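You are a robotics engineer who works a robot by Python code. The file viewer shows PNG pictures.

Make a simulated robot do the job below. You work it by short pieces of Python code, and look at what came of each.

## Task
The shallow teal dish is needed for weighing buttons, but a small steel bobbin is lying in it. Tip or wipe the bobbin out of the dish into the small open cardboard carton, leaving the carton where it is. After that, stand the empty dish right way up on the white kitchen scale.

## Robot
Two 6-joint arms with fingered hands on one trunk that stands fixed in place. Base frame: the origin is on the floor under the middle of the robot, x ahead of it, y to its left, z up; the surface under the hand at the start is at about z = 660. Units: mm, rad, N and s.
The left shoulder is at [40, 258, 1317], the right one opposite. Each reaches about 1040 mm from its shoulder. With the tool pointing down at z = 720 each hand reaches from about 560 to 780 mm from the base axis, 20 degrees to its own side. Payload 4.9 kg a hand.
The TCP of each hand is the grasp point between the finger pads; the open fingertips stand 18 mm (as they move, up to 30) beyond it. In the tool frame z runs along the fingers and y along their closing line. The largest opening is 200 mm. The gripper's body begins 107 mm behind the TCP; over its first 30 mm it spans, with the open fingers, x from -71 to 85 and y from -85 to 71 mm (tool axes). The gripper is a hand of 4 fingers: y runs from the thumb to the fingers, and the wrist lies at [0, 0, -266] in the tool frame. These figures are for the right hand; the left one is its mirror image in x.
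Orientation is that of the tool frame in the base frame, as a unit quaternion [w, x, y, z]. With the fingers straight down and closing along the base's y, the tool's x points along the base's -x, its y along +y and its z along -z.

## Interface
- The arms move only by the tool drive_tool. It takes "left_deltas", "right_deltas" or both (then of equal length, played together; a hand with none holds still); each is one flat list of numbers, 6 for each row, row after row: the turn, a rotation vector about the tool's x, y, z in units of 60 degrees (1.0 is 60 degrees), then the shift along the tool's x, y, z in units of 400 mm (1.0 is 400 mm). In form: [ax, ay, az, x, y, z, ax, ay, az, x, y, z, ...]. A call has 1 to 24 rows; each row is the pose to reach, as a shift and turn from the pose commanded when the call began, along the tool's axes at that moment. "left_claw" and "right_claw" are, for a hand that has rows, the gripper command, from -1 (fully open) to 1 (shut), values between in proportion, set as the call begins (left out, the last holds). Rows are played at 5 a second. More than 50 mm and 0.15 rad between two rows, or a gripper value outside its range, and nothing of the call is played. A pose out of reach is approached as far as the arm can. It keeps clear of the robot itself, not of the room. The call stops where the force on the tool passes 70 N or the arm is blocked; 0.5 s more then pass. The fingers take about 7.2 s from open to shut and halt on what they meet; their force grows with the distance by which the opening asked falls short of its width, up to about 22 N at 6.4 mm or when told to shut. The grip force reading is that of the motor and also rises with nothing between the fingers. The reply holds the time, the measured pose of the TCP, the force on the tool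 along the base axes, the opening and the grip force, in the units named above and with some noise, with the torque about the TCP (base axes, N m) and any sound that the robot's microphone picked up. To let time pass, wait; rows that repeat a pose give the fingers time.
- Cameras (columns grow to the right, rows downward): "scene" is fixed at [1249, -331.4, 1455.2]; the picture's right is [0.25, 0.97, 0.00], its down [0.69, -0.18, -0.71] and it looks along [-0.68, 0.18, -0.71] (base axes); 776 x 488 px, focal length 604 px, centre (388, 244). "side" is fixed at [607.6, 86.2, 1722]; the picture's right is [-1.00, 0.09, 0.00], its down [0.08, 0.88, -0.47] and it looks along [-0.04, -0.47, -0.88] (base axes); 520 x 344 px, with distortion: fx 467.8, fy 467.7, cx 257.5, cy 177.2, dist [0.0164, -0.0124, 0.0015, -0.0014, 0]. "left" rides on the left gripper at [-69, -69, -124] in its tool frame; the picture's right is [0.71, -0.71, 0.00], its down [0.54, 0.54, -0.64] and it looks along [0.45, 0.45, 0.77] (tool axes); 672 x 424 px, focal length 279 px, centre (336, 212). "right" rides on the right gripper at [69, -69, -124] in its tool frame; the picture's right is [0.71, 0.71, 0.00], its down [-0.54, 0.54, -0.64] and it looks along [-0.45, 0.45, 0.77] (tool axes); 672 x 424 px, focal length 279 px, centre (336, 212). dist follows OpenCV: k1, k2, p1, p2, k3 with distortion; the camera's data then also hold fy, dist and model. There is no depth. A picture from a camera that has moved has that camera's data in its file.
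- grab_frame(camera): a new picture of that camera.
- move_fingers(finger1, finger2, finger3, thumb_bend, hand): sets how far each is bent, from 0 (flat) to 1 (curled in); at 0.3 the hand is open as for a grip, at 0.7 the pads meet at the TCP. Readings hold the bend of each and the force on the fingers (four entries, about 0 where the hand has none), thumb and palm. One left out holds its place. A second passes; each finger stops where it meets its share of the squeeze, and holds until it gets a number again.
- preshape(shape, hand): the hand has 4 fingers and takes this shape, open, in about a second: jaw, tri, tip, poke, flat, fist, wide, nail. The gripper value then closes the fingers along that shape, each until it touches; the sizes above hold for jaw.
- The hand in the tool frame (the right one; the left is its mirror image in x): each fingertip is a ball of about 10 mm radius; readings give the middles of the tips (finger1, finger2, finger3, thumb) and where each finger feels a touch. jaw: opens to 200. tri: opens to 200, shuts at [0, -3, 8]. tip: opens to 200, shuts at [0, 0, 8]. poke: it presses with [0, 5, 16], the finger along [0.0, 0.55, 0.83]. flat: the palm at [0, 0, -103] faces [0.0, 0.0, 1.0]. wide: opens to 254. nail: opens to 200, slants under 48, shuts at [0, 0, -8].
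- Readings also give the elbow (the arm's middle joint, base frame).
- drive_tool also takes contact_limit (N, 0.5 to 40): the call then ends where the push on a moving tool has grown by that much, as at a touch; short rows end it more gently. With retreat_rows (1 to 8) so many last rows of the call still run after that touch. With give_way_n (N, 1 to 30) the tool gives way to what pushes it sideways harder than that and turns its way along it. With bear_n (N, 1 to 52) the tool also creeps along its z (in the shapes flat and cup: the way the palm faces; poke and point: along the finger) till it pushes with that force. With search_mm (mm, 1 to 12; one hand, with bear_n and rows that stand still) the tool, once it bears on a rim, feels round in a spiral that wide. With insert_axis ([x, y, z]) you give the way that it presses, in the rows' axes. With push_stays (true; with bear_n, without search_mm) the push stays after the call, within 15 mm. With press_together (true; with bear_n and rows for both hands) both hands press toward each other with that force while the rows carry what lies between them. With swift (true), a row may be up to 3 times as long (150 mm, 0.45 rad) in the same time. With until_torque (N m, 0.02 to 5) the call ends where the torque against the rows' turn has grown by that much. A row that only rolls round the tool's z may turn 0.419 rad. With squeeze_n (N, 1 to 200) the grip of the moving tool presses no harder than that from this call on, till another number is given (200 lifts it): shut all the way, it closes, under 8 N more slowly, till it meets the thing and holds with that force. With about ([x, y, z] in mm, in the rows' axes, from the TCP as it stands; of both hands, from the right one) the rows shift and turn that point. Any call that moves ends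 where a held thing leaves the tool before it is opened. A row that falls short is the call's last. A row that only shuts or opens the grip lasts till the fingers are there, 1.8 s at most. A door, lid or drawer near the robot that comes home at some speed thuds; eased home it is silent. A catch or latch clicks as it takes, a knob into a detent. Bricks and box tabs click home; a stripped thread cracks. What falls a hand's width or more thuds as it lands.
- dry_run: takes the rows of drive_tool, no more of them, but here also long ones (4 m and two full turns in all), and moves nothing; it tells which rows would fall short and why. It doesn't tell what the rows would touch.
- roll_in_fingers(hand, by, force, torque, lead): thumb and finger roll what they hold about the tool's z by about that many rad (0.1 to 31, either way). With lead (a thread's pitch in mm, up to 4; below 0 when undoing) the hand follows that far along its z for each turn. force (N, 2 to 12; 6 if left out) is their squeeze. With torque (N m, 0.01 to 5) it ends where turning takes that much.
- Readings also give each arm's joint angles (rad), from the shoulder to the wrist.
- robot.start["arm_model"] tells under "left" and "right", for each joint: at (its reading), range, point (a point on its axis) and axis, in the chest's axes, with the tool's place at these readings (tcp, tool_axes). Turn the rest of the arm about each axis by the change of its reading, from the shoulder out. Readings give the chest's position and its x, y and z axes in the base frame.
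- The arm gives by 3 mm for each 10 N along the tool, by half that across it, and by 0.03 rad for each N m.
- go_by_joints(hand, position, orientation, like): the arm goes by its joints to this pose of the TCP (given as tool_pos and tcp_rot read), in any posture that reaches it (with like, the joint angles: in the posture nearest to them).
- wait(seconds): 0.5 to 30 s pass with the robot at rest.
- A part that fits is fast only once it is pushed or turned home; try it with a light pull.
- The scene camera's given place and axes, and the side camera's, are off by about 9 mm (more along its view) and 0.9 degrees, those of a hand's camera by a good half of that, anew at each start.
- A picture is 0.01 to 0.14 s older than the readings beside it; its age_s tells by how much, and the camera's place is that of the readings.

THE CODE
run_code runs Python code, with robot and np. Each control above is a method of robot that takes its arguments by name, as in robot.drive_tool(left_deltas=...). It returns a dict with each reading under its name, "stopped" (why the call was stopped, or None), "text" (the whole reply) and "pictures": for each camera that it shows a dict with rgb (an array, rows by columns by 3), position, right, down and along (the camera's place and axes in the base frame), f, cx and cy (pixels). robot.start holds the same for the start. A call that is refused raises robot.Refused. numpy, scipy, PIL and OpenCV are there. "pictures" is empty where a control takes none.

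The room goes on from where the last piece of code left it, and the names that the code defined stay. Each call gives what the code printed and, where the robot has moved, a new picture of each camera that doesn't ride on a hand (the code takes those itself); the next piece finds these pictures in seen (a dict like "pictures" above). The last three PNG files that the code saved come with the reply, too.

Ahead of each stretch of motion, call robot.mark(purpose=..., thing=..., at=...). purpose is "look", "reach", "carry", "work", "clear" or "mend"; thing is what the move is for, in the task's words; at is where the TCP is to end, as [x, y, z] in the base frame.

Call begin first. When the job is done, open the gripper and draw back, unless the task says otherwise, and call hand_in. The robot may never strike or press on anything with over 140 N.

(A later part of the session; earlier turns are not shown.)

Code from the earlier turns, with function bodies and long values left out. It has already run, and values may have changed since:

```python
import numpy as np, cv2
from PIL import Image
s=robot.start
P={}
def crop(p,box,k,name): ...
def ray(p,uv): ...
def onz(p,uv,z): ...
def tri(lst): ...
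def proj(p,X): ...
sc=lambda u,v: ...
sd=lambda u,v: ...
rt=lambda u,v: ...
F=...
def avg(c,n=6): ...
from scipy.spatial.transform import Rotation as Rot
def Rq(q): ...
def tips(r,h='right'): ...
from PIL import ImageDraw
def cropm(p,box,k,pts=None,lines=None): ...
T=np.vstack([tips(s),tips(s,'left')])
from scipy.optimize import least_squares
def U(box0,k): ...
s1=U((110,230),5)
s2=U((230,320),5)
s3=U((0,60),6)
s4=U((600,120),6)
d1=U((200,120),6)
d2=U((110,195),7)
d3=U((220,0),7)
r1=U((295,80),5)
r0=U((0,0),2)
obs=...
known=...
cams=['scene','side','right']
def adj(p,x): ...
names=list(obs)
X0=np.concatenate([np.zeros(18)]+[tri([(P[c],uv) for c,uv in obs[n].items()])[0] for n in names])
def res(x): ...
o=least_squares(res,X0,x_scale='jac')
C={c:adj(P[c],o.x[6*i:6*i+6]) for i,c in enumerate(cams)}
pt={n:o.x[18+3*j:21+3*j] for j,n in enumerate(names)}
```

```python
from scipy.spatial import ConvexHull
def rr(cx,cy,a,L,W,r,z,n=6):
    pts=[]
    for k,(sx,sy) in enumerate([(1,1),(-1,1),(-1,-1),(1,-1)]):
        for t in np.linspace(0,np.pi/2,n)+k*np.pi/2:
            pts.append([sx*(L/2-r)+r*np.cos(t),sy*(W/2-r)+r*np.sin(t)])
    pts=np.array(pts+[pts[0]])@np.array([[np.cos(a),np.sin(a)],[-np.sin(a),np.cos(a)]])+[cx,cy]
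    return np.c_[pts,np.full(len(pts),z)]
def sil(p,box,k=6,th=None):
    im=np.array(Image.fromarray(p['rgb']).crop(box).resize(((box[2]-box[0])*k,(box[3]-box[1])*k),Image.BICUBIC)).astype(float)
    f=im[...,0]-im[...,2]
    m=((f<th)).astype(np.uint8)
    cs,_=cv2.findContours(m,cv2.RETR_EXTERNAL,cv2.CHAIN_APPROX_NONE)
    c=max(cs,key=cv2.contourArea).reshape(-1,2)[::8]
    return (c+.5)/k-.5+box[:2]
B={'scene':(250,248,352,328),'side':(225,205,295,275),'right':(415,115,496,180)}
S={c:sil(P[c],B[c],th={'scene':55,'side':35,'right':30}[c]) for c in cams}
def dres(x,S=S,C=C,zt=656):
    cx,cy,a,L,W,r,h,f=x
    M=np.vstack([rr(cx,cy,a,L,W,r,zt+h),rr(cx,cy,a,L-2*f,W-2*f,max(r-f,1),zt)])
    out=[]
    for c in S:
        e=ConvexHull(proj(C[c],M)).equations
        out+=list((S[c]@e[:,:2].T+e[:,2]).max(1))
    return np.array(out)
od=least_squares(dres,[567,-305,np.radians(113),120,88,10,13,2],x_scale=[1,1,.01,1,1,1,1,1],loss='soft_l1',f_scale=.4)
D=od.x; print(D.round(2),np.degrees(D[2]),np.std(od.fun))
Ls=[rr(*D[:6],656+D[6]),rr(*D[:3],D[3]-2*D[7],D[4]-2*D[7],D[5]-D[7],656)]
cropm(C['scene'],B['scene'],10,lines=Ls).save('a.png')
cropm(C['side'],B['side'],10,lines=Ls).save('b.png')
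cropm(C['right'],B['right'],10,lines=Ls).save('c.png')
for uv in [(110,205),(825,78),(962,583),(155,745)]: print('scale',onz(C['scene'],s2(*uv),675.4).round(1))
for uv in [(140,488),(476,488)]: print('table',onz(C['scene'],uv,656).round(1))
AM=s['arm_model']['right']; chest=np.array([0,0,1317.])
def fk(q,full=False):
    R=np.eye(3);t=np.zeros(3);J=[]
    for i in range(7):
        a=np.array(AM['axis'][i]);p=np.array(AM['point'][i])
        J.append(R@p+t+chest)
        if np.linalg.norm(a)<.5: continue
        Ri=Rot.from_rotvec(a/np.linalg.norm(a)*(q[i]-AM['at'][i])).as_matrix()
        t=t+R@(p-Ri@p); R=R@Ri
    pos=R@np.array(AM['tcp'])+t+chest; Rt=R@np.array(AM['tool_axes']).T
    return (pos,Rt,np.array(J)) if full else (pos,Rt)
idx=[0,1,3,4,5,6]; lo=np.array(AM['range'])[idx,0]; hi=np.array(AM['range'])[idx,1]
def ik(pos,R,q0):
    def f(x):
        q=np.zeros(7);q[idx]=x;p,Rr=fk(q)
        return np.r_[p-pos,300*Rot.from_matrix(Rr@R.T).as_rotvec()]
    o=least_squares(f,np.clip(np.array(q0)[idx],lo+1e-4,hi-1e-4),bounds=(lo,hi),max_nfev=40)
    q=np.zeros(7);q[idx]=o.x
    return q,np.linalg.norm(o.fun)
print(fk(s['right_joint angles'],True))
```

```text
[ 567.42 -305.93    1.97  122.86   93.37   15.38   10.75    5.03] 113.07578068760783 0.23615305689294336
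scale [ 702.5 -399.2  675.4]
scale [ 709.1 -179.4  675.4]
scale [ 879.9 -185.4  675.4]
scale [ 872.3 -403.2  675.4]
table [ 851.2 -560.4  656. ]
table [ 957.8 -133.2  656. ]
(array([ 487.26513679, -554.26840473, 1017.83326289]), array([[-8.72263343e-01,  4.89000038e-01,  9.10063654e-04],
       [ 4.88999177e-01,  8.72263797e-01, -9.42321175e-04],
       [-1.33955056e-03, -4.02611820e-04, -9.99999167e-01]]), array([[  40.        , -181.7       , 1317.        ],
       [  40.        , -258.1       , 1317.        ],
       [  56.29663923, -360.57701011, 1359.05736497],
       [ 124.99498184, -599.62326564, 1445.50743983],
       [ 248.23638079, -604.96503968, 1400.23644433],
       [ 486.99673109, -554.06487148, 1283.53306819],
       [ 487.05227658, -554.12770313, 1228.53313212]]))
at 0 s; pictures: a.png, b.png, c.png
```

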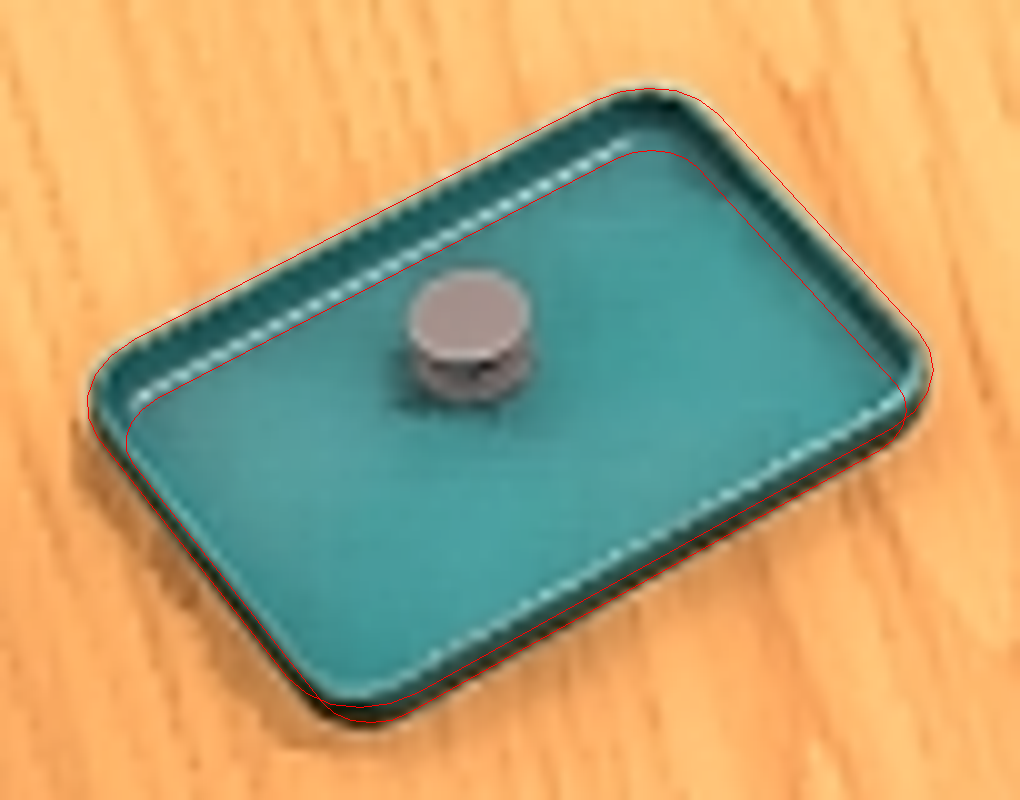

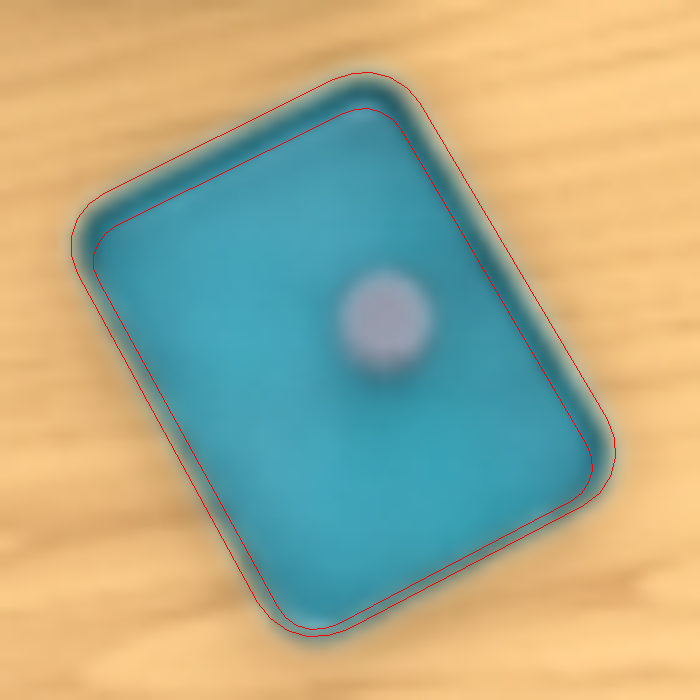

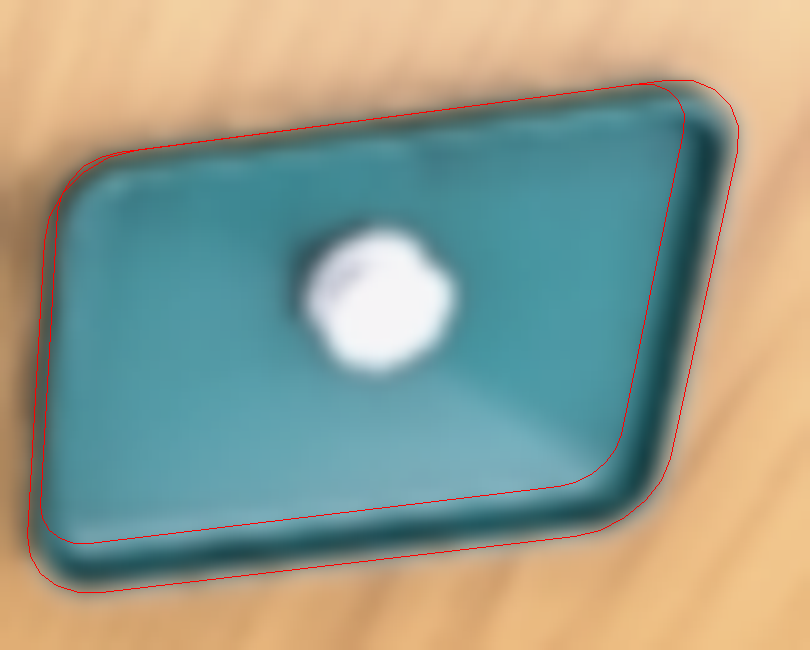

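```python
def Rdown(ydeg):
    a=np.radians(ydeg); y=np.array([np.cos(a),np.sin(a),0]); z=np.array([0,0,-1.]); return np.c_[np.cross(y,z),y,z]
def dirv(d): return np.array([np.cos(np.radians(d)),np.sin(np.radians(d)),0])
def tilt(d,th): return Rot.from_rotvec(np.cross([0,0,1],dirv(d))*np.radians(th)).as_matrix()
def Rz(d): return Rot.from_euler('z',d,degrees=True).as_matrix()
cc=np.mean([pt[k] for k in ['cA','cB','cC','cD']],0); print(cc)
q0=np.array(s['right_joint angles']); p0=np.array(s['right_tool_pos'])
np.set_printoptions(suppress=True,linewidth=160)
for yd in [113]:
    q=q0.copy()
    for t in np.linspace(0,1,8):
        q,e=ik(p0+(np.array([567,-306,686])-p0)*t,Rdown(61+(yd-61)*t),q)
    print('grasp',yd,q.round(2),round(e,1),fk(q,True)[2][3].round())
    qg=q
    for pd in [60,90,120,150,180,210,240]:
        q=qg.copy(); Rg=Rdown(yd); lip=Rg.T@(dirv(150)*68+[0,0,-18])
        R1=Rz(pd-150)@Rg
        L=np.array([cc[0],cc[1],780])
        for t in np.linspace(0,1,6):
            q,e=ik(np.array([567,-306,686])*(1-t)+t*(L-R1@lip),Rz((pd-150)*t)@Rg,q)
        print('pd',pd); mx=0
        for th in range(0,136,5):
            R=tilt(pd,th)@R1
            qn,e=ik(L-R@lip,R,q); mx=max(mx,np.abs(qn-q).max()); q=qn
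            if th%30==0 or th==135:
                J=fk(q,True)[2]; print('  ',th,q.round(2),round(e,1),'step',round(mx,2),'elbow',J[3].round(),'wr',J[5].round()); mx=0
```

```text
[ 583.65534428 -491.2074237   736.76816962]
grasp 113 [-1.15  2.57  0.    1.81  0.11  0.08  0.48] 154.7 [ 339. -461. 1414.]
pd 60
   0 [-1.15  2.46  0.    1.44 -0.69  0.58  2.43] 15.3 step 0.0 elbow [ 318. -494. 1405.] wr [ 536. -547. 1075.]
   30 [-1.09  2.57  0.    1.54 -1.3   0.81  2.93] 80.8 step 0.14 elbow [ 333. -461. 1432.] wr [ 549. -486. 1097.]
   60 [-1.03  2.57  0.    1.63 -1.66  1.1   3.  ] 197.8 step 0.09 elbow [ 326. -461. 1449.] wr [ 536. -466. 1109.]
   90 [-1.06  2.57  0.    1.73 -2.12  1.46  3.  ] 316.3 step 0.1 elbow [ 329. -461. 1442.] wr [ 501. -444. 1083.]
   120 [-1.15  2.57  0.    1.88 -2.86  2.08  2.78] 413.7 step 0.16 elbow [ 339. -461. 1414.] wr [ 427. -412. 1028.]
   135 [-1.15  2.57  0.    1.86 -2.86  2.16  2.65] 460.7 step 0.05 elbow [ 339. -461. 1414.] wr [ 437. -418. 1030.]
pd 90
   0 [-1.15  2.48  0.    1.39 -0.64  0.6   1.86] 33.7 step 0.0 elbow [ 322. -488. 1407.] wr [ 553. -551. 1088.]
   30 [-1.08  2.57  0.    1.63 -1.71  0.64  2.9 ] 64.5 step 0.21 elbow [ 332. -461. 1436.] wr [ 525. -466. 1087.]
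   60 [-1.    2.57  0.    1.79 -2.19  1.02  3.  ] 164.1 step 0.14 elbow [ 322. -461. 1457.] wr [ 494. -431. 1099.]
   90 [-1.11  2.57  0.    1.96 -2.86  1.64  3.  ] 257.2 step 0.18 elbow [ 335. -461. 1428.] wr [ 416. -397. 1042.]
   120 [-1.15  2.57  0.    1.91 -2.86  1.82  3.  ] 364.5 step 0.03 elbow [ 339. -461. 1414.] wr [ 418. -406. 1027.]
   135 [-1.15  2.57  0.    1.9  -2.86  1.92  2.96] 426.5 step 0.03 elbow [ 339. -461. 1414.] wr [ 422. -408. 1027.]
pd 120
   0 [-1.15  2.53  0.    1.37 -0.59  0.6   1.34] 50.4 step 0.0 elbow [ 332. -473. 1411.] wr [ 571. -538. 1098.]
   30 [-1.09  2.57  0.    1.68 -2.14  0.51  2.91] 38.6 step 0.39 elbow [ 333. -461. 1431.] wr [ 510. -457. 1073.]
   60 [-1.03  2.57  0.    1.92 -2.76  1.09  3.  ] 115.4 step 0.15 elbow [ 326. -461. 1449.] wr [ 446. -403. 1073.]
   90 [-1.04  2.57  0.    1.97 -2.86  1.38  3.  ] 218.9 step 0.12 elbow [ 326. -461. 1447.] wr [ 428. -393. 1067.]
   120 [-1.1   2.57  0.    1.93 -2.86  1.59  3.  ] 354.9 step 0.04 elbow [ 334. -461. 1429.] wr [ 428. -403. 1046.]
   135 [-1.15  2.57  0.    1.88 -2.86  1.73  3.  ] 422.8 step 0.05 elbow [ 339. -461. 1414.] wr [ 429. -413. 1028.]
pd 150
   0 [-1.15  2.57  0.    1.37 -0.52  0.58  0.8 ] 61.2 step 0.0 elbow [ 339. -461. 1414.] wr [ 581. -522. 1103.]
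   30 [-1.12  2.57  0.    1.67 -2.57  0.36  2.94] 8.4 step 0.75 elbow [ 336. -461. 1424.] wr [ 505. -458. 1062.]
   60 [-1.03  2.57  0.    1.88 -2.86  0.83  3.  ] 102.2 step 0.14 elbow [ 325. -461. 1450.] wr [ 461. -413. 1078.]
   90 [-0.97  2.57  0.    1.97 -2.86  1.08  2.97] 241.7 step 0.05 elbow [ 317. -461. 1467.] wr [ 446. -394. 1095.]
   120 [-0.99  2.57  0.    1.97 -2.86  1.32  3.  ] 385.1 step 0.04 elbow [ 320. -461. 1462.] wr [ 441. -393. 1087.]
   135 [-1.04  2.57  0.    1.93 -2.86  1.46  3.  ] 455.2 step 0.05 elbow [ 326. -461. 1447.] wr [ 442. -402. 1070.]
pd 180
   0 [-1.15  2.57  0.    1.39 -0.42  0.55  0.21] 70.5 step 0.0 elbow [ 339. -461. 1414.] wr [ 575. -518. 1097.]
   30 [-1.12  2.49  0.    1.63  2.74  0.15 -2.82] 0.0 step 2.04 elbow [ 321. -486. 1416.] wr [ 501. -491. 1060.]
   60 [-1.15  2.2   0.    1.83  2.17  0.9  -3.  ] 18.1 step 0.15 elbow [ 254. -560. 1376.] wr [ 375. -502. 1000.]
   90 [-1.15  1.84  0.    1.83  1.54  1.2  -3.  ] 99.3 step 0.11 elbow [ 144. -618. 1328.] wr [ 287. -549.  961.]
   120 [-0.13  0.38  0.    0.97 -0.18  1.46 -2.69] 0.0 step 1.26 elbow [  28. -397.  969.] wr [ 304. -491.  697.]
   135 [ 0.27  0.3   0.    0.24 -0.66  2.26 -3.  ] 9.3 step 0.31 elbow [ 167. -370.  983.] wr [ 329. -488.  637.]
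pd 210
   0 [-1.15  2.57  0.    1.43 -0.34  0.51 -0.36] 75.4 step 0.0 elbow [ 339. -461. 1414.] wr [ 564. -508. 1088.]
   30 [-1.15  2.44  0.    1.52  0.8   0.33 -1.48] 0.0 step 0.35 elbow [ 313. -499. 1404.] wr [ 512. -533. 1060.]
   60 [-1.15  2.1   0.    1.62  1.23  0.77 -2.45] 19.2 step 0.3 elbow [ 226. -580. 1364.] wr [ 395. -592. 1003.]
   90 [-1.15  1.84  0.    1.65  1.    1.18 -2.69] 92.1 step 0.07 elbow [ 143. -618. 1327.] wr [ 306. -621.  963.]
   120 [-1.15  1.65  0.    1.66  0.78  1.52 -2.81] 193.1 step 0.06 elbow [  80. -630. 1299.] wr [ 242. -629.  934.]
   135 [ 0.33  0.44  0.    0.17 -1.08  2.45 -2.73] 54.3 step 1.79 elbow [ 180. -418. 1009.] wr [ 330. -588.  680.]
pd 240
   0 [-1.14  2.57  0.    1.51 -0.35  0.46 -0.84] 72.2 step 0.0 elbow [ 338. -461. 1418.] wr [ 548. -493. 1080.]
   30 [-1.15  2.44  0.    1.44  0.31  0.65 -1.63] 15.9 step 0.17 elbow [ 313. -500. 1403.] wr [ 531. -556. 1073.]
   60 [-1.15  2.16  0.    1.42  0.49  1.03 -2.17] 55.0 step 0.13 elbow [ 241. -569. 1371.] wr [ 446. -646. 1037.]
   90 [-1.15  1.95  0.    1.43  0.47  1.39 -2.42] 133.3 step 0.06 elbow [ 178. -605. 1343.] wr [ 366. -688. 1000.]
   120 [-1.15  1.78  0.    1.47  0.43  1.69 -2.55] 232.7 step 0.05 elbow [ 124. -623. 1319.] wr [ 298. -693.  966.]
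   135 [-1.15  1.71  0.    1.51  0.43  1.82 -2.58] 286.4 step 0.04 elbow [ 100. -628. 1308.] wr [ 268. -685.  950.]
at 0 s; pictures: none, as the robot has not moved
```

```python
AX=np.array(AM['axis'])[idx]; AX/=np.linalg.norm(AX,axis=1)[:,None]; PT=np.array(AM['point'])[idx]; AT=np.array(AM['at'])[idx]
KK=[np.array([[0,-a[2],a[1]],[a[2],0,-a[0]],[-a[1],a[0],0]]) for a in AX]; K2=[k@k for k in KK]
TA=Rot.from_matrix(np.array(AM['tool_axes']).T).as_matrix(); TC=np.array(AM['tcp']); I3=np.eye(3)
def fk6(x):
    R=I3;t=np.zeros(3);Jp=np.zeros((6,3));Ja=np.zeros((6,3))
    for i in range(6):
        Jp[i]=R@PT[i]+t; Ja[i]=R@AX[i]; d=x[i]-AT[i]
        Ri=I3+np.sin(d)*KK[i]+(1-np.cos(d))*K2[i]
        t=t+R@(PT[i]-Ri@PT[i]); R=R@Ri
    return R@TC+t+chest,R@TA,Jp+chest,Ja
def jac(x):
    p,R,Jp,Ja=fk6(x); return p,R,np.vstack([np.cross(Ja,p-Jp).T,300*Ja.T])
def ik6(pos,R,x,n=40):
    x=np.array(x,float)
    for i in range(n):
        p,Rr,J=jac(x); e=np.r_[pos-p,300*cv2.Rodrigues(R@Rr.T)[0].ravel()]
        if np.linalg.norm(e)<.05: break
        d=np.linalg.solve(J.T@J+25*np.eye(6),J.T@e); m=np.abs(d).max()
        x=np.clip(x+d*min(1,.4/m),lo,hi)
    return x,np.linalg.norm(e)
rng=np.random.default_rng(0)
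def allik(pos,R,N=80):
    S=[]
    for i in range(N):
        x,e=ik6(pos,R,rng.uniform(lo,hi),60)
        if e<.2 and not any(np.abs(x-y).max()<.05 for y in S): S.append(x)
    return S
G=np.array([567.4,-306,686])
R0=Rq(s['right_tcp_rot'])
def rows(p,R,poses):
    out=[]
    for pp,RR in poses: out+=list(Rot.from_matrix(R.T@RR).as_rotvec()/(np.pi/3))+list(R.T@(pp-p)/400)
    return [float(v) for v in out]
GS={}
for yd in [23,113,203,-67]:
    GS[yd]=allik(G,Rdown(yd))
    for x in GS[yd]: print(yd,x.round(2),'elbow',fk6(x)[2][2].round(),'smin',np.linalg.svd(jac(x)[2])[1][-1].round())
    print(robot.dry_run(right_deltas=rows(p0,R0,[(G+[0,0,110],Rdown(yd)),(G,Rdown(yd))]))['text'])
print(q0[idx]); 
for x in allik(p0,R0): print(x.round(2),fk6(x)[2][2].round())
```

```text
23 [ 0.26  0.1   1.35  0.74 -1.97  0.22] elbow [ 169. -294.  967.] smin 136.0
23 [0.26 0.1  1.35 2.59 1.97 2.07] elbow [ 169. -294.  967.] smin 129.0
right hand would fall short: row 1, 2 (row 1: joint 2 at its end (1 is at the shoulder); short by 177.0 mm and 0.332 rad; another posture of the arm reaches the last pose)
right fingertips at the last pose, as now bent (base frame): [[526.0, -205.0, 678.0], [669.0, -263.0, 678.0], [611.0, -406.0, 677.0], [467.0, -348.0, 678.0]]
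113 [ 0.26  0.1   1.35  0.74 -1.97 -1.35] elbow [ 169. -294.  967.] smin 136.0
113 [0.26 0.1  1.35 2.59 1.97 0.5 ] elbow [ 169. -294.  967.] smin 129.0
right hand would fall short: row 1, 2 (row 1: joint 2 at its end (1 is at the shoulder); short by 177.0 mm and 0.454 rad; another posture of the arm reaches the last pose)
right fingertips at the last pose, as now bent (base frame): [[468.0, -348.0, 678.0], [526.0, -205.0, 678.0], [669.0, -263.0, 678.0], [611.0, -407.0, 677.0]]
203 [ 0.26  0.1   1.35  0.74 -1.97 -2.92] elbow [ 169. -294.  967.] smin 136.0
203 [ 0.26  0.1   1.35  2.59  1.97 -1.07] elbow [ 169. -294.  967.] smin 129.0
right hand would fall short: row 1, 2 (row 1: joint 2 at its end (1 is at the shoulder); short by 176.0 mm and 1.274 rad; another posture of the arm reaches the last pose)
right fingertips at the last pose, as now bent (base frame): [[611.0, -406.0, 677.0], [468.0, -348.0, 678.0], [526.0, -205.0, 678.0], [670.0, -263.0, 678.0]]
-67 [ 0.26  0.1   1.35  2.59  1.97 -2.64] elbow [ 169. -294.  967.] smin 129.0
-67 [ 0.26  0.1   1.35  0.74 -1.97  1.8 ] elbow [ 169. -294.  967.] smin 136.0
right hand would fall short: row 1, 2 (row 1: joint 6 at its end (1 is at the shoulder); short by 203.0 mm and 1.326 rad; another posture of the arm reaches the last pose)
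right fingertips at the last pose, as now bent (base frame): [[669.0, -263.0, 678.0], [611.0, -406.0, 677.0], [468.0, -348.0, 678.0], [526.0, -204.0, 678.0]]
[-0.37   1.986  1.778 -1.613  1.326  1.92 ]
[-0.36  1.97  1.79 -1.63  1.34  1.92] [ 122. -602. 1442.]
[ 0.21  1.17  1.79 -2.81  2.36  1.4 ] [ 103. -602. 1181.]
[-0.36  1.97  1.79  2.26 -1.34 -0.47] [ 122. -602. 1442.]
[ 0.21  1.17  1.79  2.1  -2.37  0.03] [ 103. -602. 1181.]
at 0 s; pictures: scene, side
```

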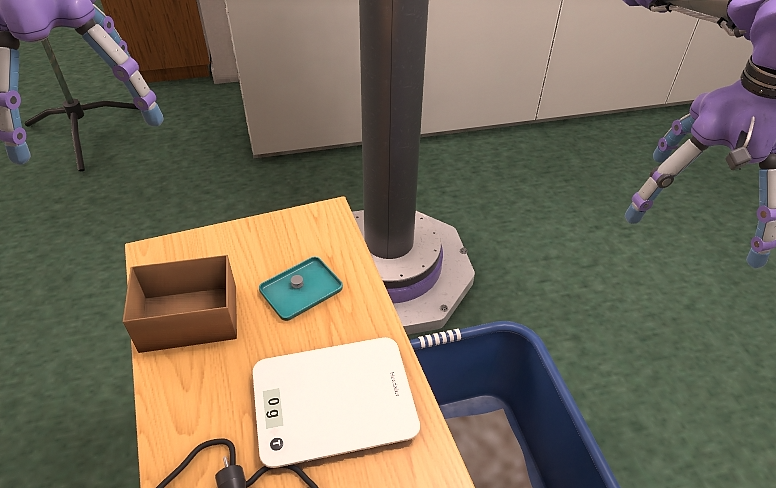

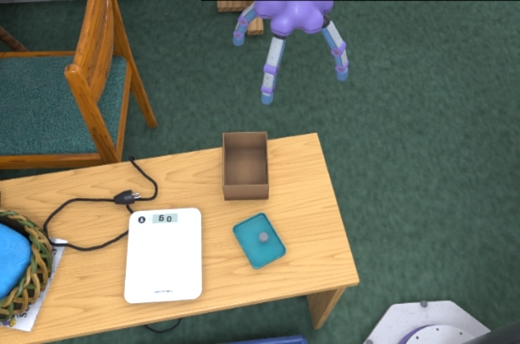

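```python
for qg in GS[113]:
    print('=== branch',qg.round(2))
    for pd in [60,90,110,130,150,170,190,210,240,270]:
        q=qg.copy(); Rg=Rdown(113); lip=Rg.T@(dirv(150)*68+[0,0,-18])
        R1=Rz(pd-150)@Rg
        L=np.array([cc[0],cc[1],775])
        for t in np.linspace(0,1,6):
            q,e=ik6(G*(1-t)+t*(L-R1@lip),Rz((pd-150)*t)@Rg,q)
        print('pd',pd); mx=0
        for th in range(0,136,5):
            R=tilt(pd,th)@R1
            qn,e=ik6(L-R@lip,R,q); mx=max(mx,np.abs(qn-q).max()); q=qn
            if th in (0,45,75,105,120,135) or e>3:
                J=fk6(q)[2]; print('  ',th,q.round(2),round(e,1),'step',round(mx,2),'elbow',J[2].round(),'wr',J[4].round(),'smin',np.linalg.svd(jac(q)[2])[1][-1].round()); mx=0
            if e>3: break
for yd in [88,113]:
    print([x.round(2) for x in allik(np.array([790,-280,706]),Rdown(yd))])
```

```text
=== branch [ 0.26  0.1   1.35  0.74 -1.97 -1.35]
pd 60
   0 [ 0.29  0.64  1.36  1.32 -2.08  0.18] 0.0 step 0 elbow [ 157. -481. 1039.] wr [ 550. -550. 1059.] smin 116.0
   45 [ 0.56  0.17  1.09  0.4  -2.53  0.34] 0.0 step 0.13 elbow [ 262. -322. 1022.] wr [ 660. -359. 1024.] smin 89.0
   75 [ 0.98  0.01  0.1  -0.18 -2.37  0.6 ] 14.1 step 0.34 elbow [ 368. -263. 1136.] wr [ 703. -269.  919.] smin 8.0
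pd 90
   0 [ 0.42  0.58  1.2   1.23 -2.06 -0.43] 0.0 step 0 elbow [ 196. -464. 1045.] wr [ 584. -559. 1059.] smin 109.0
   45 [ 0.32  0.18  1.44  0.09 -2.09 -0.37] 0.0 step 0.16 elbow [ 187. -324.  979.] wr [ 584. -339. 1024.] smin 122.0
   75 [ 0.32 -0.04  1.18 -0.73 -1.91 -0.24] 0.0 step 0.16 elbow [ 189. -242.  974.] wr [ 584. -235.  914.] smin 104.0
   105 [ 0.67 -0.08  0.22 -0.97 -2.27  0.55] 1.5 step 0.36 elbow [ 296. -230. 1045.] wr [ 582. -200.  769.] smin 5.0
   110 [ 0.53 -0.07  0.43 -1.06 -2.32  0.47] 24.4 step 0.22 elbow [ 257. -231. 1013.] wr [ 566. -205.  761.] smin 26.0
pd 110
   0 [ 0.5   0.54  1.11  1.15 -2.04 -0.82] 0.0 step 0 elbow [ 222. -449. 1051.] wr [ 607. -555. 1059.] smin 100.0
   45 [ 0.18  0.23  1.62  0.07 -1.81 -0.75] 0.0 step 0.16 elbow [ 137. -345.  966.] wr [ 531. -348. 1024.] smin 120.0
   75 [ 0.07 -0.02  1.5  -0.89 -1.47 -0.6 ] 0.0 step 0.16 elbow [  98. -251.  947.] wr [ 496. -250.  914.] smin 122.0
   105 [ 0.16 -0.07  1.   -1.5  -1.68  0.06] 0.0 step 0.14 elbow [ 132. -233.  955.] wr [ 484. -217.  767.] smin 78.0
   120 [ 0.42 -0.04  0.38 -1.45 -2.15  0.62] 0.0 step 0.3 elbow [ 223. -243.  990.] wr [ 488. -228.  692.] smin 21.0
   125 [ 0.38 -0.03  0.43 -1.51 -2.2   0.61] 21.3 step 0.06 elbow [ 210. -248.  983.] wr [ 477. -237.  687.] smin 25.0
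pd 130
   0 [ 0.56  0.49  1.04  1.09 -2.03 -1.19] 0.0 step 0 elbow [ 243. -434. 1056.] wr [ 627. -543. 1059.] smin 94.0
   45 [ 0.05  0.35  1.75  0.19 -1.56 -1.09] 0.0 step 0.15 elbow [  90. -387.  969.] wr [ 486. -374. 1024.] smin 118.0
   75 [-0.14  0.11  1.72 -0.84 -1.07 -0.85] 0.0 step 0.19 elbow [  21. -297.  945.] wr [ 419. -295.  914.] smin 99.0
   105 [-0.09  0.02  1.29 -1.77 -1.25  0.04] 0.0 step 0.19 elbow [  37. -265.  942.] wr [ 396. -268.  767.] smin 95.0
   120 [ 0.06  0.03  0.9  -1.88 -1.66  0.47] 0.0 step 0.16 elbow [  97. -269.  947.] wr [ 404. -277.  692.] smin 67.0
   135 [ 0.28  0.05  0.43 -1.81 -2.17  0.86] 27.8 step 0.35 elbow [ 174. -278.  968.] wr [ 410. -297.  646.] smin 24.0
pd 150
   0 [ 0.6   0.45  1.    1.04 -2.02 -1.54] 0.0 step 0 elbow [ 258. -420. 1059.] wr [ 643. -525. 1059.] smin 90.0
   45 [-0.06  0.53  1.81  0.4  -1.29 -1.41] 0.0 step 0.15 elbow [  55. -446.  993.] wr [ 452. -415. 1024.] smin 123.0
   75 [-0.3   0.35  1.82 -0.69 -0.73 -0.99] 0.0 step 0.24 elbow [ -33. -385.  972.] wr [ 362. -363.  914.] smin 77.0
   105 [-0.26  0.19  1.42 -2.02 -0.96  0.27] 0.0 step 0.28 elbow [ -21. -328.  954.] wr [ 331. -345.  767.] smin 90.0
   120 [-0.1   0.16  1.05 -2.15 -1.43  0.68] 0.0 step 0.17 elbow [  36. -316.  947.] wr [ 341. -351.  692.] smin 79.0
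   135 [ 0.33  0.14  0.22 -1.88 -2.26  1.32] 1.9 step 0.44 elbow [ 189. -311.  977.] wr [ 367. -366.  624.] smin 5.0
pd 170
   0 [ 0.61  0.41  1.01  1.02 -2.03 -1.86] 0.0 step 0 elbow [ 263. -407. 1056.] wr [ 651. -503. 1059.] smin 92.0
   45 [-0.13  0.71  1.79  0.68 -1.02 -1.8 ] 0.0 step 0.14 elbow [  36. -502. 1032.] wr [ 433. -465. 1024.] smin 116.0
   75 [-0.41  0.64  1.8  -0.73 -0.35 -0.92] 0.0 step 0.4 elbow [ -49. -481. 1030.] wr [ 331. -447.  914.] smin 41.0
   105 [-0.33  0.39  1.39 -2.35 -0.88  0.75] 0.0 step 0.48 elbow [ -39. -401.  980.] wr [ 296. -441.  767.] smin 86.0
   120 [-0.14  0.31  1.02 -2.38 -1.4   1.07] 0.0 step 0.19 elbow [  21. -371.  960.] wr [ 308. -443.  692.] smin 76.0
   135 [ 0.4   0.24  0.03 -2.   -2.43  1.75] 7.9 step 0.58 elbow [ 211. -348.  996.] wr [ 344. -444.  632.] smin 12.0
pd 190
   0 [ 0.59  0.38  1.06  1.01 -2.07 -2.16] 0.0 step 0 elbow [ 260. -396. 1047.] wr [ 651. -479. 1059.] smin 97.0
   45 [-0.14  0.84  1.71  1.13 -0.86 -2.37] 0.0 step 0.18 elbow [  37. -535. 1065.] wr [ 434. -518. 1024.] smin 89.0
   70 [-0.41  0.88  1.7   2.09 -0.08 -3.  ] 216.9 step 0.86 elbow [ -25. -546. 1086.] wr [ 345. -532.  937.] smin 8.0
pd 210
   0 [ 0.55  0.36  1.14  1.03 -2.11 -2.44] 0.0 step 0 elbow [ 250. -388. 1035.] wr [ 643. -457. 1059.] smin 106.0
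   45 [-0.07  0.86  1.57  1.62 -0.99 -2.96] 0.0 step 0.16 elbow [  56. -542. 1073.] wr [ 452. -567. 1024.] smin 95.0
   50 [-0.13  0.9   1.57  1.74 -0.85 -3.  ] 32.9 step 0.14 elbow [  42. -551. 1083.] wr [ 433. -578. 1010.] smin 83.0
pd 240
   0 [ 0.45  0.34  1.29  1.08 -2.19 -2.87] 0.0 step 0 elbow [ 224. -384. 1016.] wr [ 618. -432. 1059.] smin 119.0
   25 [ 0.3   0.62  1.36  1.58 -1.85 -3.  ] 19.0 step 0.11 elbow [ 162. -475. 1037.] wr [ 555. -542. 1061.] smin 113.0
pd 270
   0 [ 0.35  0.37  1.44  1.16 -2.25 -3.  ] 91.9 step 0.0 elbow [ 190. -392. 1001.] wr [ 584. -423. 1059.] smin 120.0
=== branch [0.26 0.1  1.35 2.59 1.97 0.5 ]
pd 60
   0 [0.29 0.64 1.37 2.86 2.09 1.9 ] 73.5 step 0.0 elbow [ 156. -482. 1040.] wr [ 549. -549. 1063.] smin 85.0
pd 90
   0 [0.42 0.58 1.21 2.86 2.07 1.32] 44.9 step 0.0 elbow [ 196. -464. 1046.] wr [ 584. -559. 1060.] smin 94.0
pd 110
   0 [0.5  0.54 1.11 2.86 2.05 0.95] 24.5 step 0.0 elbow [ 222. -449. 1051.] wr [ 607. -555. 1059.] smin 97.0
pd 130
   0 [0.56 0.49 1.04 2.86 2.03 0.6 ] 5.8 step 0.0 elbow [ 243. -434. 1056.] wr [ 627. -543. 1059.] smin 97.0
pd 150
   0 [0.6  0.45 1.   2.83 2.02 0.26] 0.0 step 0 elbow [ 257. -420. 1059.] wr [ 643. -525. 1059.] smin 97.0
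   10 [0.43 0.48 1.28 2.86 1.92 0.41] 15.5 step 0.15 elbow [ 207. -432. 1030.] wr [ 599. -500. 1066.] smin 106.0
pd 170
   0 [ 0.61  0.41  1.01  2.8   2.03 -0.08] 0.0 step 0 elbow [ 263. -407. 1056.] wr [ 651. -503. 1059.] smin 99.0
   5 [ 0.52  0.44  1.15  2.86  1.98 -0.01] 4.3 step 0.14 elbow [ 236. -417. 1040.] wr [ 626. -499. 1064.] smin 107.0
pd 190
   0 [ 0.59  0.38  1.06  2.76  2.07 -0.41] 0.0 step 0 elbow [ 260. -396. 1047.] wr [ 651. -479. 1059.] smin 105.0
   5 [ 0.51  0.42  1.18  2.86  2.   -0.35] 4.1 step 0.12 elbow [ 235. -410. 1035.] wr [ 626. -484. 1064.] smin 108.0
pd 210
   0 [ 0.55  0.36  1.14  2.72  2.11 -0.75] 0.0 step 0 elbow [ 250. -388. 1035.] wr [ 643. -457. 1059.] smin 111.0
   10 [ 0.42  0.46  1.31  2.86  1.98 -0.63] 63.1 step 0.14 elbow [ 206. -423. 1025.] wr [ 598. -482. 1069.] smin 105.0
pd 240
   0 [ 0.45  0.34  1.29  2.68  2.19 -1.27] 0.0 step 0 elbow [ 224. -384. 1016.] wr [ 618. -432. 1059.] smin 106.0
   10 [ 0.4   0.46  1.35  2.86  2.09 -1.19] 62.7 step 0.16 elbow [ 199. -423. 1021.] wr [ 592. -476. 1069.] smin 98.0
pd 270
   0 [ 0.35  0.37  1.44  2.69  2.25 -1.78] 0.0 step 0 elbow [ 190. -392. 1001.] wr [ 584. -423. 1059.] smin 93.0
   10 [ 0.37  0.47  1.38  2.86  2.23 -1.77] 40.9 step 0.14 elbow [ 190. -426. 1018.] wr [ 583. -474. 1068.] smin 88.0
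[]
[]
at 0 s; pictures: none, as the robot has not moved
```

```python
qA=GS[113][0]
for lean in [0,2,4,8,12]:
  for y in [-260,-280]:
    q=qA.copy(); out=[]
    for x in range(570,830,5):
        qn,e=ik6(np.array([x,y,706.]),tilt(180,lean)@Rdown(90),q,100)
        if e>.3: break
        q=qn
        if x>=750 and x%10==0: out.append((x,round(float(q[2]),2)))
    print(lean,y,'max x',x-5,q.round(2),out)
```

```text
0 -260 max x 730 [ 0.94  0.    0.32  0.44 -1.5  -1.14] []
0 -280 max x 730 [ 0.95  0.03  0.31  0.45 -1.49 -1.17] []
2 -260 max x 740 [ 0.95  0.    0.3   0.42 -1.44 -1.16] []
2 -280 max x 740 [ 0.96  0.03  0.28  0.43 -1.43 -1.19] []
4 -260 max x 750 [ 0.98  0.    0.25  0.39 -1.37 -1.19] [(750, 0.25)]
4 -280 max x 750 [ 0.99  0.03  0.23  0.4  -1.36 -1.22] [(750, 0.23)]
8 -260 max x 765 [ 0.93  0.    0.34  0.38 -1.33 -1.2 ] [(750, 0.58), (760, 0.45)]
8 -280 max x 765 [ 0.93  0.03  0.33  0.39 -1.33 -1.23] [(750, 0.58), (760, 0.44)]
12 -260 max x 785 [ 1.01  0.    0.17  0.31 -1.14 -1.26] [(750, 0.74), (760, 0.65), (770, 0.54), (780, 0.38)]
12 -280 max x 780 [ 0.9   0.03  0.37  0.37 -1.26 -1.25] [(750, 0.73), (760, 0.64), (770, 0.54), (780, 0.37)]
at 0 s; pictures: none, as the robot has not moved
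```

```python
def Rgr(lean,yd=113.1): return tilt(yd+90,lean)@Rdown(yd)
tipsT=np.array([[146,0,-15],[0,110,8],[-146,0,-15],[0,-110,8],[69,-69,-124]])
for h in [120,150,180,220]:
    Rg=Rgr(12); pre=G-Rg[:,2]*h
    qp,e=ik6(pre,Rg,qA,100); print(h,pre.round(),qp.round(2),e)
    if h in(150,):
      for t in np.linspace(0,1,11):
        p,R,J,_=fk6(q0[idx]*(1-t)+qp*t); W=p+tipsT@R.T
        ln=(pre-p0)/np.linalg.norm(pre-p0); dv=p-p0; 
        print('  ',round(t,1),p.round(),R[:,2].round(2),'low',W[:,2].min().round(),'elbow',J[2].round(),'off',np.linalg.norm(dv-ln*(dv@ln)).round())
```

```text
120 [ 544. -316.  803.] [ 0.1   0.26  1.82  1.07 -2.12 -1.16] 0.02893827432224772
150 [ 539. -318.  833.] [ 0.11  0.29  1.88  1.17 -2.22 -1.07] 5.844958657836316e-05
   0.0 [ 487. -554. 1018.] [ 0. -0. -1.] low 1010.0 elbow [ 125. -600. 1446.] off 2.0
   0.1 [ 554. -484. 1017.] [ 0.31  0.31 -0.9 ] low 968.0 elbow [ 100. -620. 1393.] off 72.0
   0.2 [ 623. -447. 1058.] [ 0.62  0.47 -0.63] low 985.0 elbow [  79. -630. 1336.] off 158.0
   0.3 [ 678. -459. 1110.] [ 0.86  0.41 -0.31] low 998.0 elbow [  64. -630. 1276.] off 227.0
   0.4 [ 706. -511. 1138.] [ 0.98  0.16 -0.09] low 1010.0 elbow [  55. -619. 1216.] off 255.0
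   0.5 [ 708. -572. 1119.] [ 0.99 -0.15 -0.06] low 986.0 elbow [  52. -597. 1158.] off 242.0
   0.6 [ 687. -607. 1054.] [ 0.9  -0.38 -0.22] low 922.0 elbow [  55. -566. 1104.] off 210.0
   0.7 [ 654. -590.  966.] [ 0.74 -0.45 -0.49] low 848.0 elbow [  63. -526. 1056.] off 177.0
   0.8 [ 615. -523.  888.] [ 0.56 -0.35 -0.75] low 803.0 elbow [  76. -479. 1016.] off 137.0
   0.9 [ 575. -423.  842.] [ 0.37 -0.14 -0.92] low 800.0 elbow [  92. -425.  986.] off 77.0
   1.0 [ 539. -318.  833.] [ 0.19  0.08 -0.98] low 817.0 elbow [ 111. -366.  965.] off 0.0
180 [ 533. -321.  862.] [ 0.12  0.33  1.94  1.28 -2.32 -0.97] 0.0005251608446710779
220 [ 525. -324.  901.] [ 0.15  0.38  2.01  1.45 -2.47 -0.81] 0.0063669500085705745
at 0 s; pictures: none, as the robot has not moved
```

```python
robot.mark(purpose="reach",thing="teal dish",at=[562,-308,686])
r=robot.preshape(shape='tip',hand='right')
print(r['text'])
```

```text
time: 0.9
left_tool_pos: [737.8, 257.9, 893.6]
left_tcp_rot: [0.001, -0.001, 1.0, 0.0]
left_wrist_force: [-0.4, 0.5, -0.3]
left_torque: [-0.02, -0.03, 0.01]
left_opening: 200.2
left_finger_force: 0.0
left_shape: jaw
left_bend: [0.3, 0.3, 0.3, 0.3]
left_finger forces: [0.1, 0.0, 0.0, 0.0, 0.2, 0.0]
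left_fingertips: [[-109.8, 0.2, 7.6], [-0.3, 109.9, 8.0], [109.1, -0.2, 7.5], [-0.3, -109.7, 8.3]]
left_joint angles: [0.848, 0.0, 0.0, 0.967, 2.313, 2.285, -2.4]
left_elbow: [342.2, 259.0, 1094.2]
right_tool_pos: [485.6, -553.6, 1018.0]
right_tcp_rot: [0.001, 0.251, 0.968, -0.001]
right_wrist_force: [0.0, 0.3, 0.7]
right_torque: [-0.02, 0.04, 0.01]
right_opening: 199.9
right_finger_force: 0.1
right_shape: tip
right_bend: [0.0, 0.3, 0.0, 0.3]
right_finger forces: [0.0, 0.0, 0.0, 0.1, 0.0, 0.0]
right_fingertips: [[144.4, 0.0, -11.8], [-0.5, 109.4, 7.8], [-143.8, -0.2, -12.5], [-0.2, -110.3, 8.3]]
right_joint angles: [-0.37, 1.986, 0.0, 1.778, -1.613, 1.326, 1.92]
right_elbow: [126.3, -598.4, 1445.9]
chest position: [1.5, 0.0, 1316.9]
chest axes: [[1.0, 0.0, 0.0], [0.0, 1.0, 0.0], [0.0, 0.0, 1.0]]
at 1 s; pictures: scene, side
```

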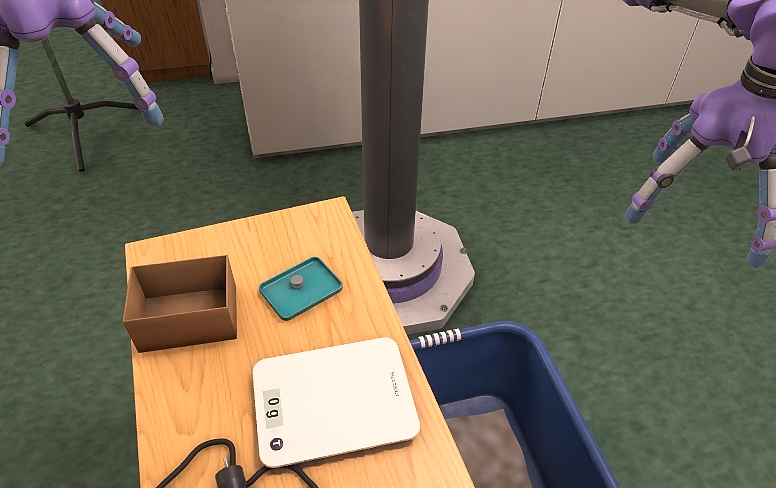

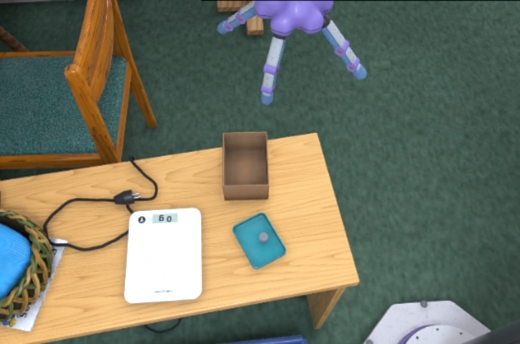

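```python
def quat(R):
    x,y,z,w=Rot.from_matrix(R).as_quat(); return [float(w),float(x),float(y),float(z)]
def show(r):
    print('stopped:',r['stopped']); print('\n'.join(l for l in r['text'].split('\n') if not l.startswith(('left_','chest'))))
Rg=Rgr(10.5); Gt=np.array([566,-306.6,666.5])-Rg[:,2]*19
pre=Gt-Rg[:,2]*140
qp,e=ik6(pre,Rg,qA,100); like=np.zeros(7); like[idx]=qp
print(pre,like)
try:
    r=robot.go_by_joints(hand='right',position=[float(v) for v in pre],orientation=quat(Rg),like=[float(v) for v in like])
    show(r)
    H1=avg('right'); cropm(H1,(0,0,672,424),2,tips(r),Ls).save('a.png')
except robot.Refused as ex: print('refused',ex)
```

```text
[ 539.34775953 -317.96814394  822.8375303 ] [ 0.11786146  0.27018861  0.          1.84880622  1.14528665 -2.23071778 -1.08156217]
stopped: None
time: 9.1
right_tool_pos: [538.8, -318.1, 822.6]
right_tcp_rot: [0.089, -0.197, 0.976, 0.021]
right_wrist_force: [0.4, 0.6, 0.0]
right_torque: [0.02, -0.02, -0.01]
right_opening: 199.4
right_finger_force: 0.0
right_shape: tip
right_bend: [0.0, 0.3, 0.0, 0.3]
right_finger forces: [0.0, 0.0, 0.1, 0.0, 0.1, 0.0]
right_fingertips: [[145.0, -0.6, -13.8], [-0.5, 109.4, 7.8], [-146.4, 0.0, -13.8], [-0.2, -110.3, 8.3]]
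right_joint angles: [0.12, 0.272, 0.0, 1.847, 1.152, -2.234, -1.075]
right_elbow: [117.4, -359.1, 964.1]
at 9 s; pictures: scene, side, a.png
```

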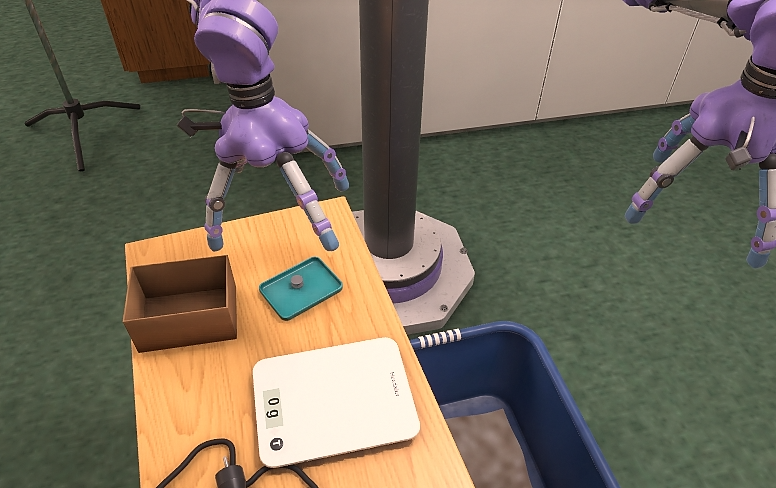

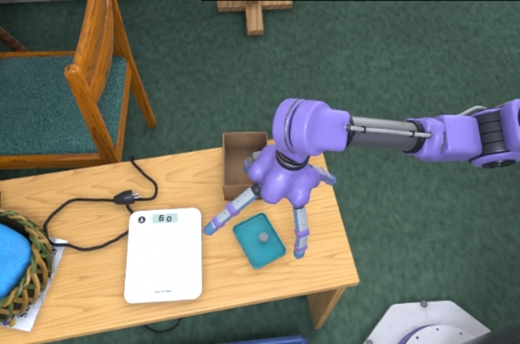

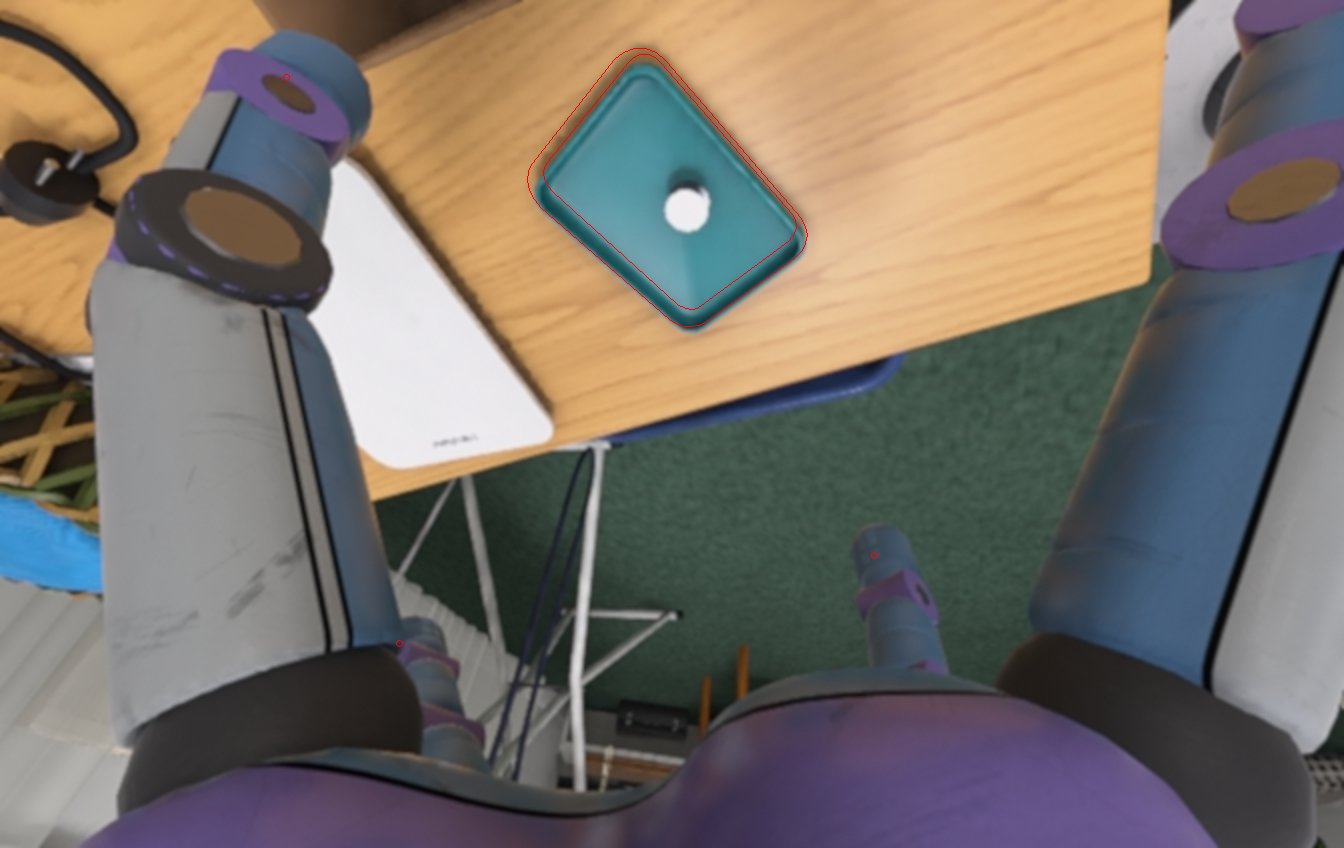

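```python
r_pre=r; T1=tips(r)
def camfix(p,c): 
    i=cams.index(c); return adj(p,o.x[6*i:6*i+6])
def handfix(p,R,x):
    return adj(p,np.r_[R@R0.T@x[:3],R@R0.T@x[3:]])
R1=Rq(r['right_tcp_rot'])
H1c=handfix(H1,R1,o.x[12:18])
cropm(H1c,(255,15,415,175),7,[pt['bob']],Ls).save('a.png')
S1=avg('scene'); D1=avg('side')
cropm(camfix(S1,'scene'),(190,150,360,260),7,T1).save('b.png')
cropm(camfix(D1,'side'),(190,150,350,270),7,T1).save('c.png')
print(proj(H1c,[pt['logo'],pt['tc2'],pt['cCb']])*2+1)
```

```text
[[ 455.84702865  441.29376957]
 [1150.74354813  278.27999301]
 [ 418.58111094   27.7011894 ]]
at 9 s; pictures: a.png, b.png, c.png
```

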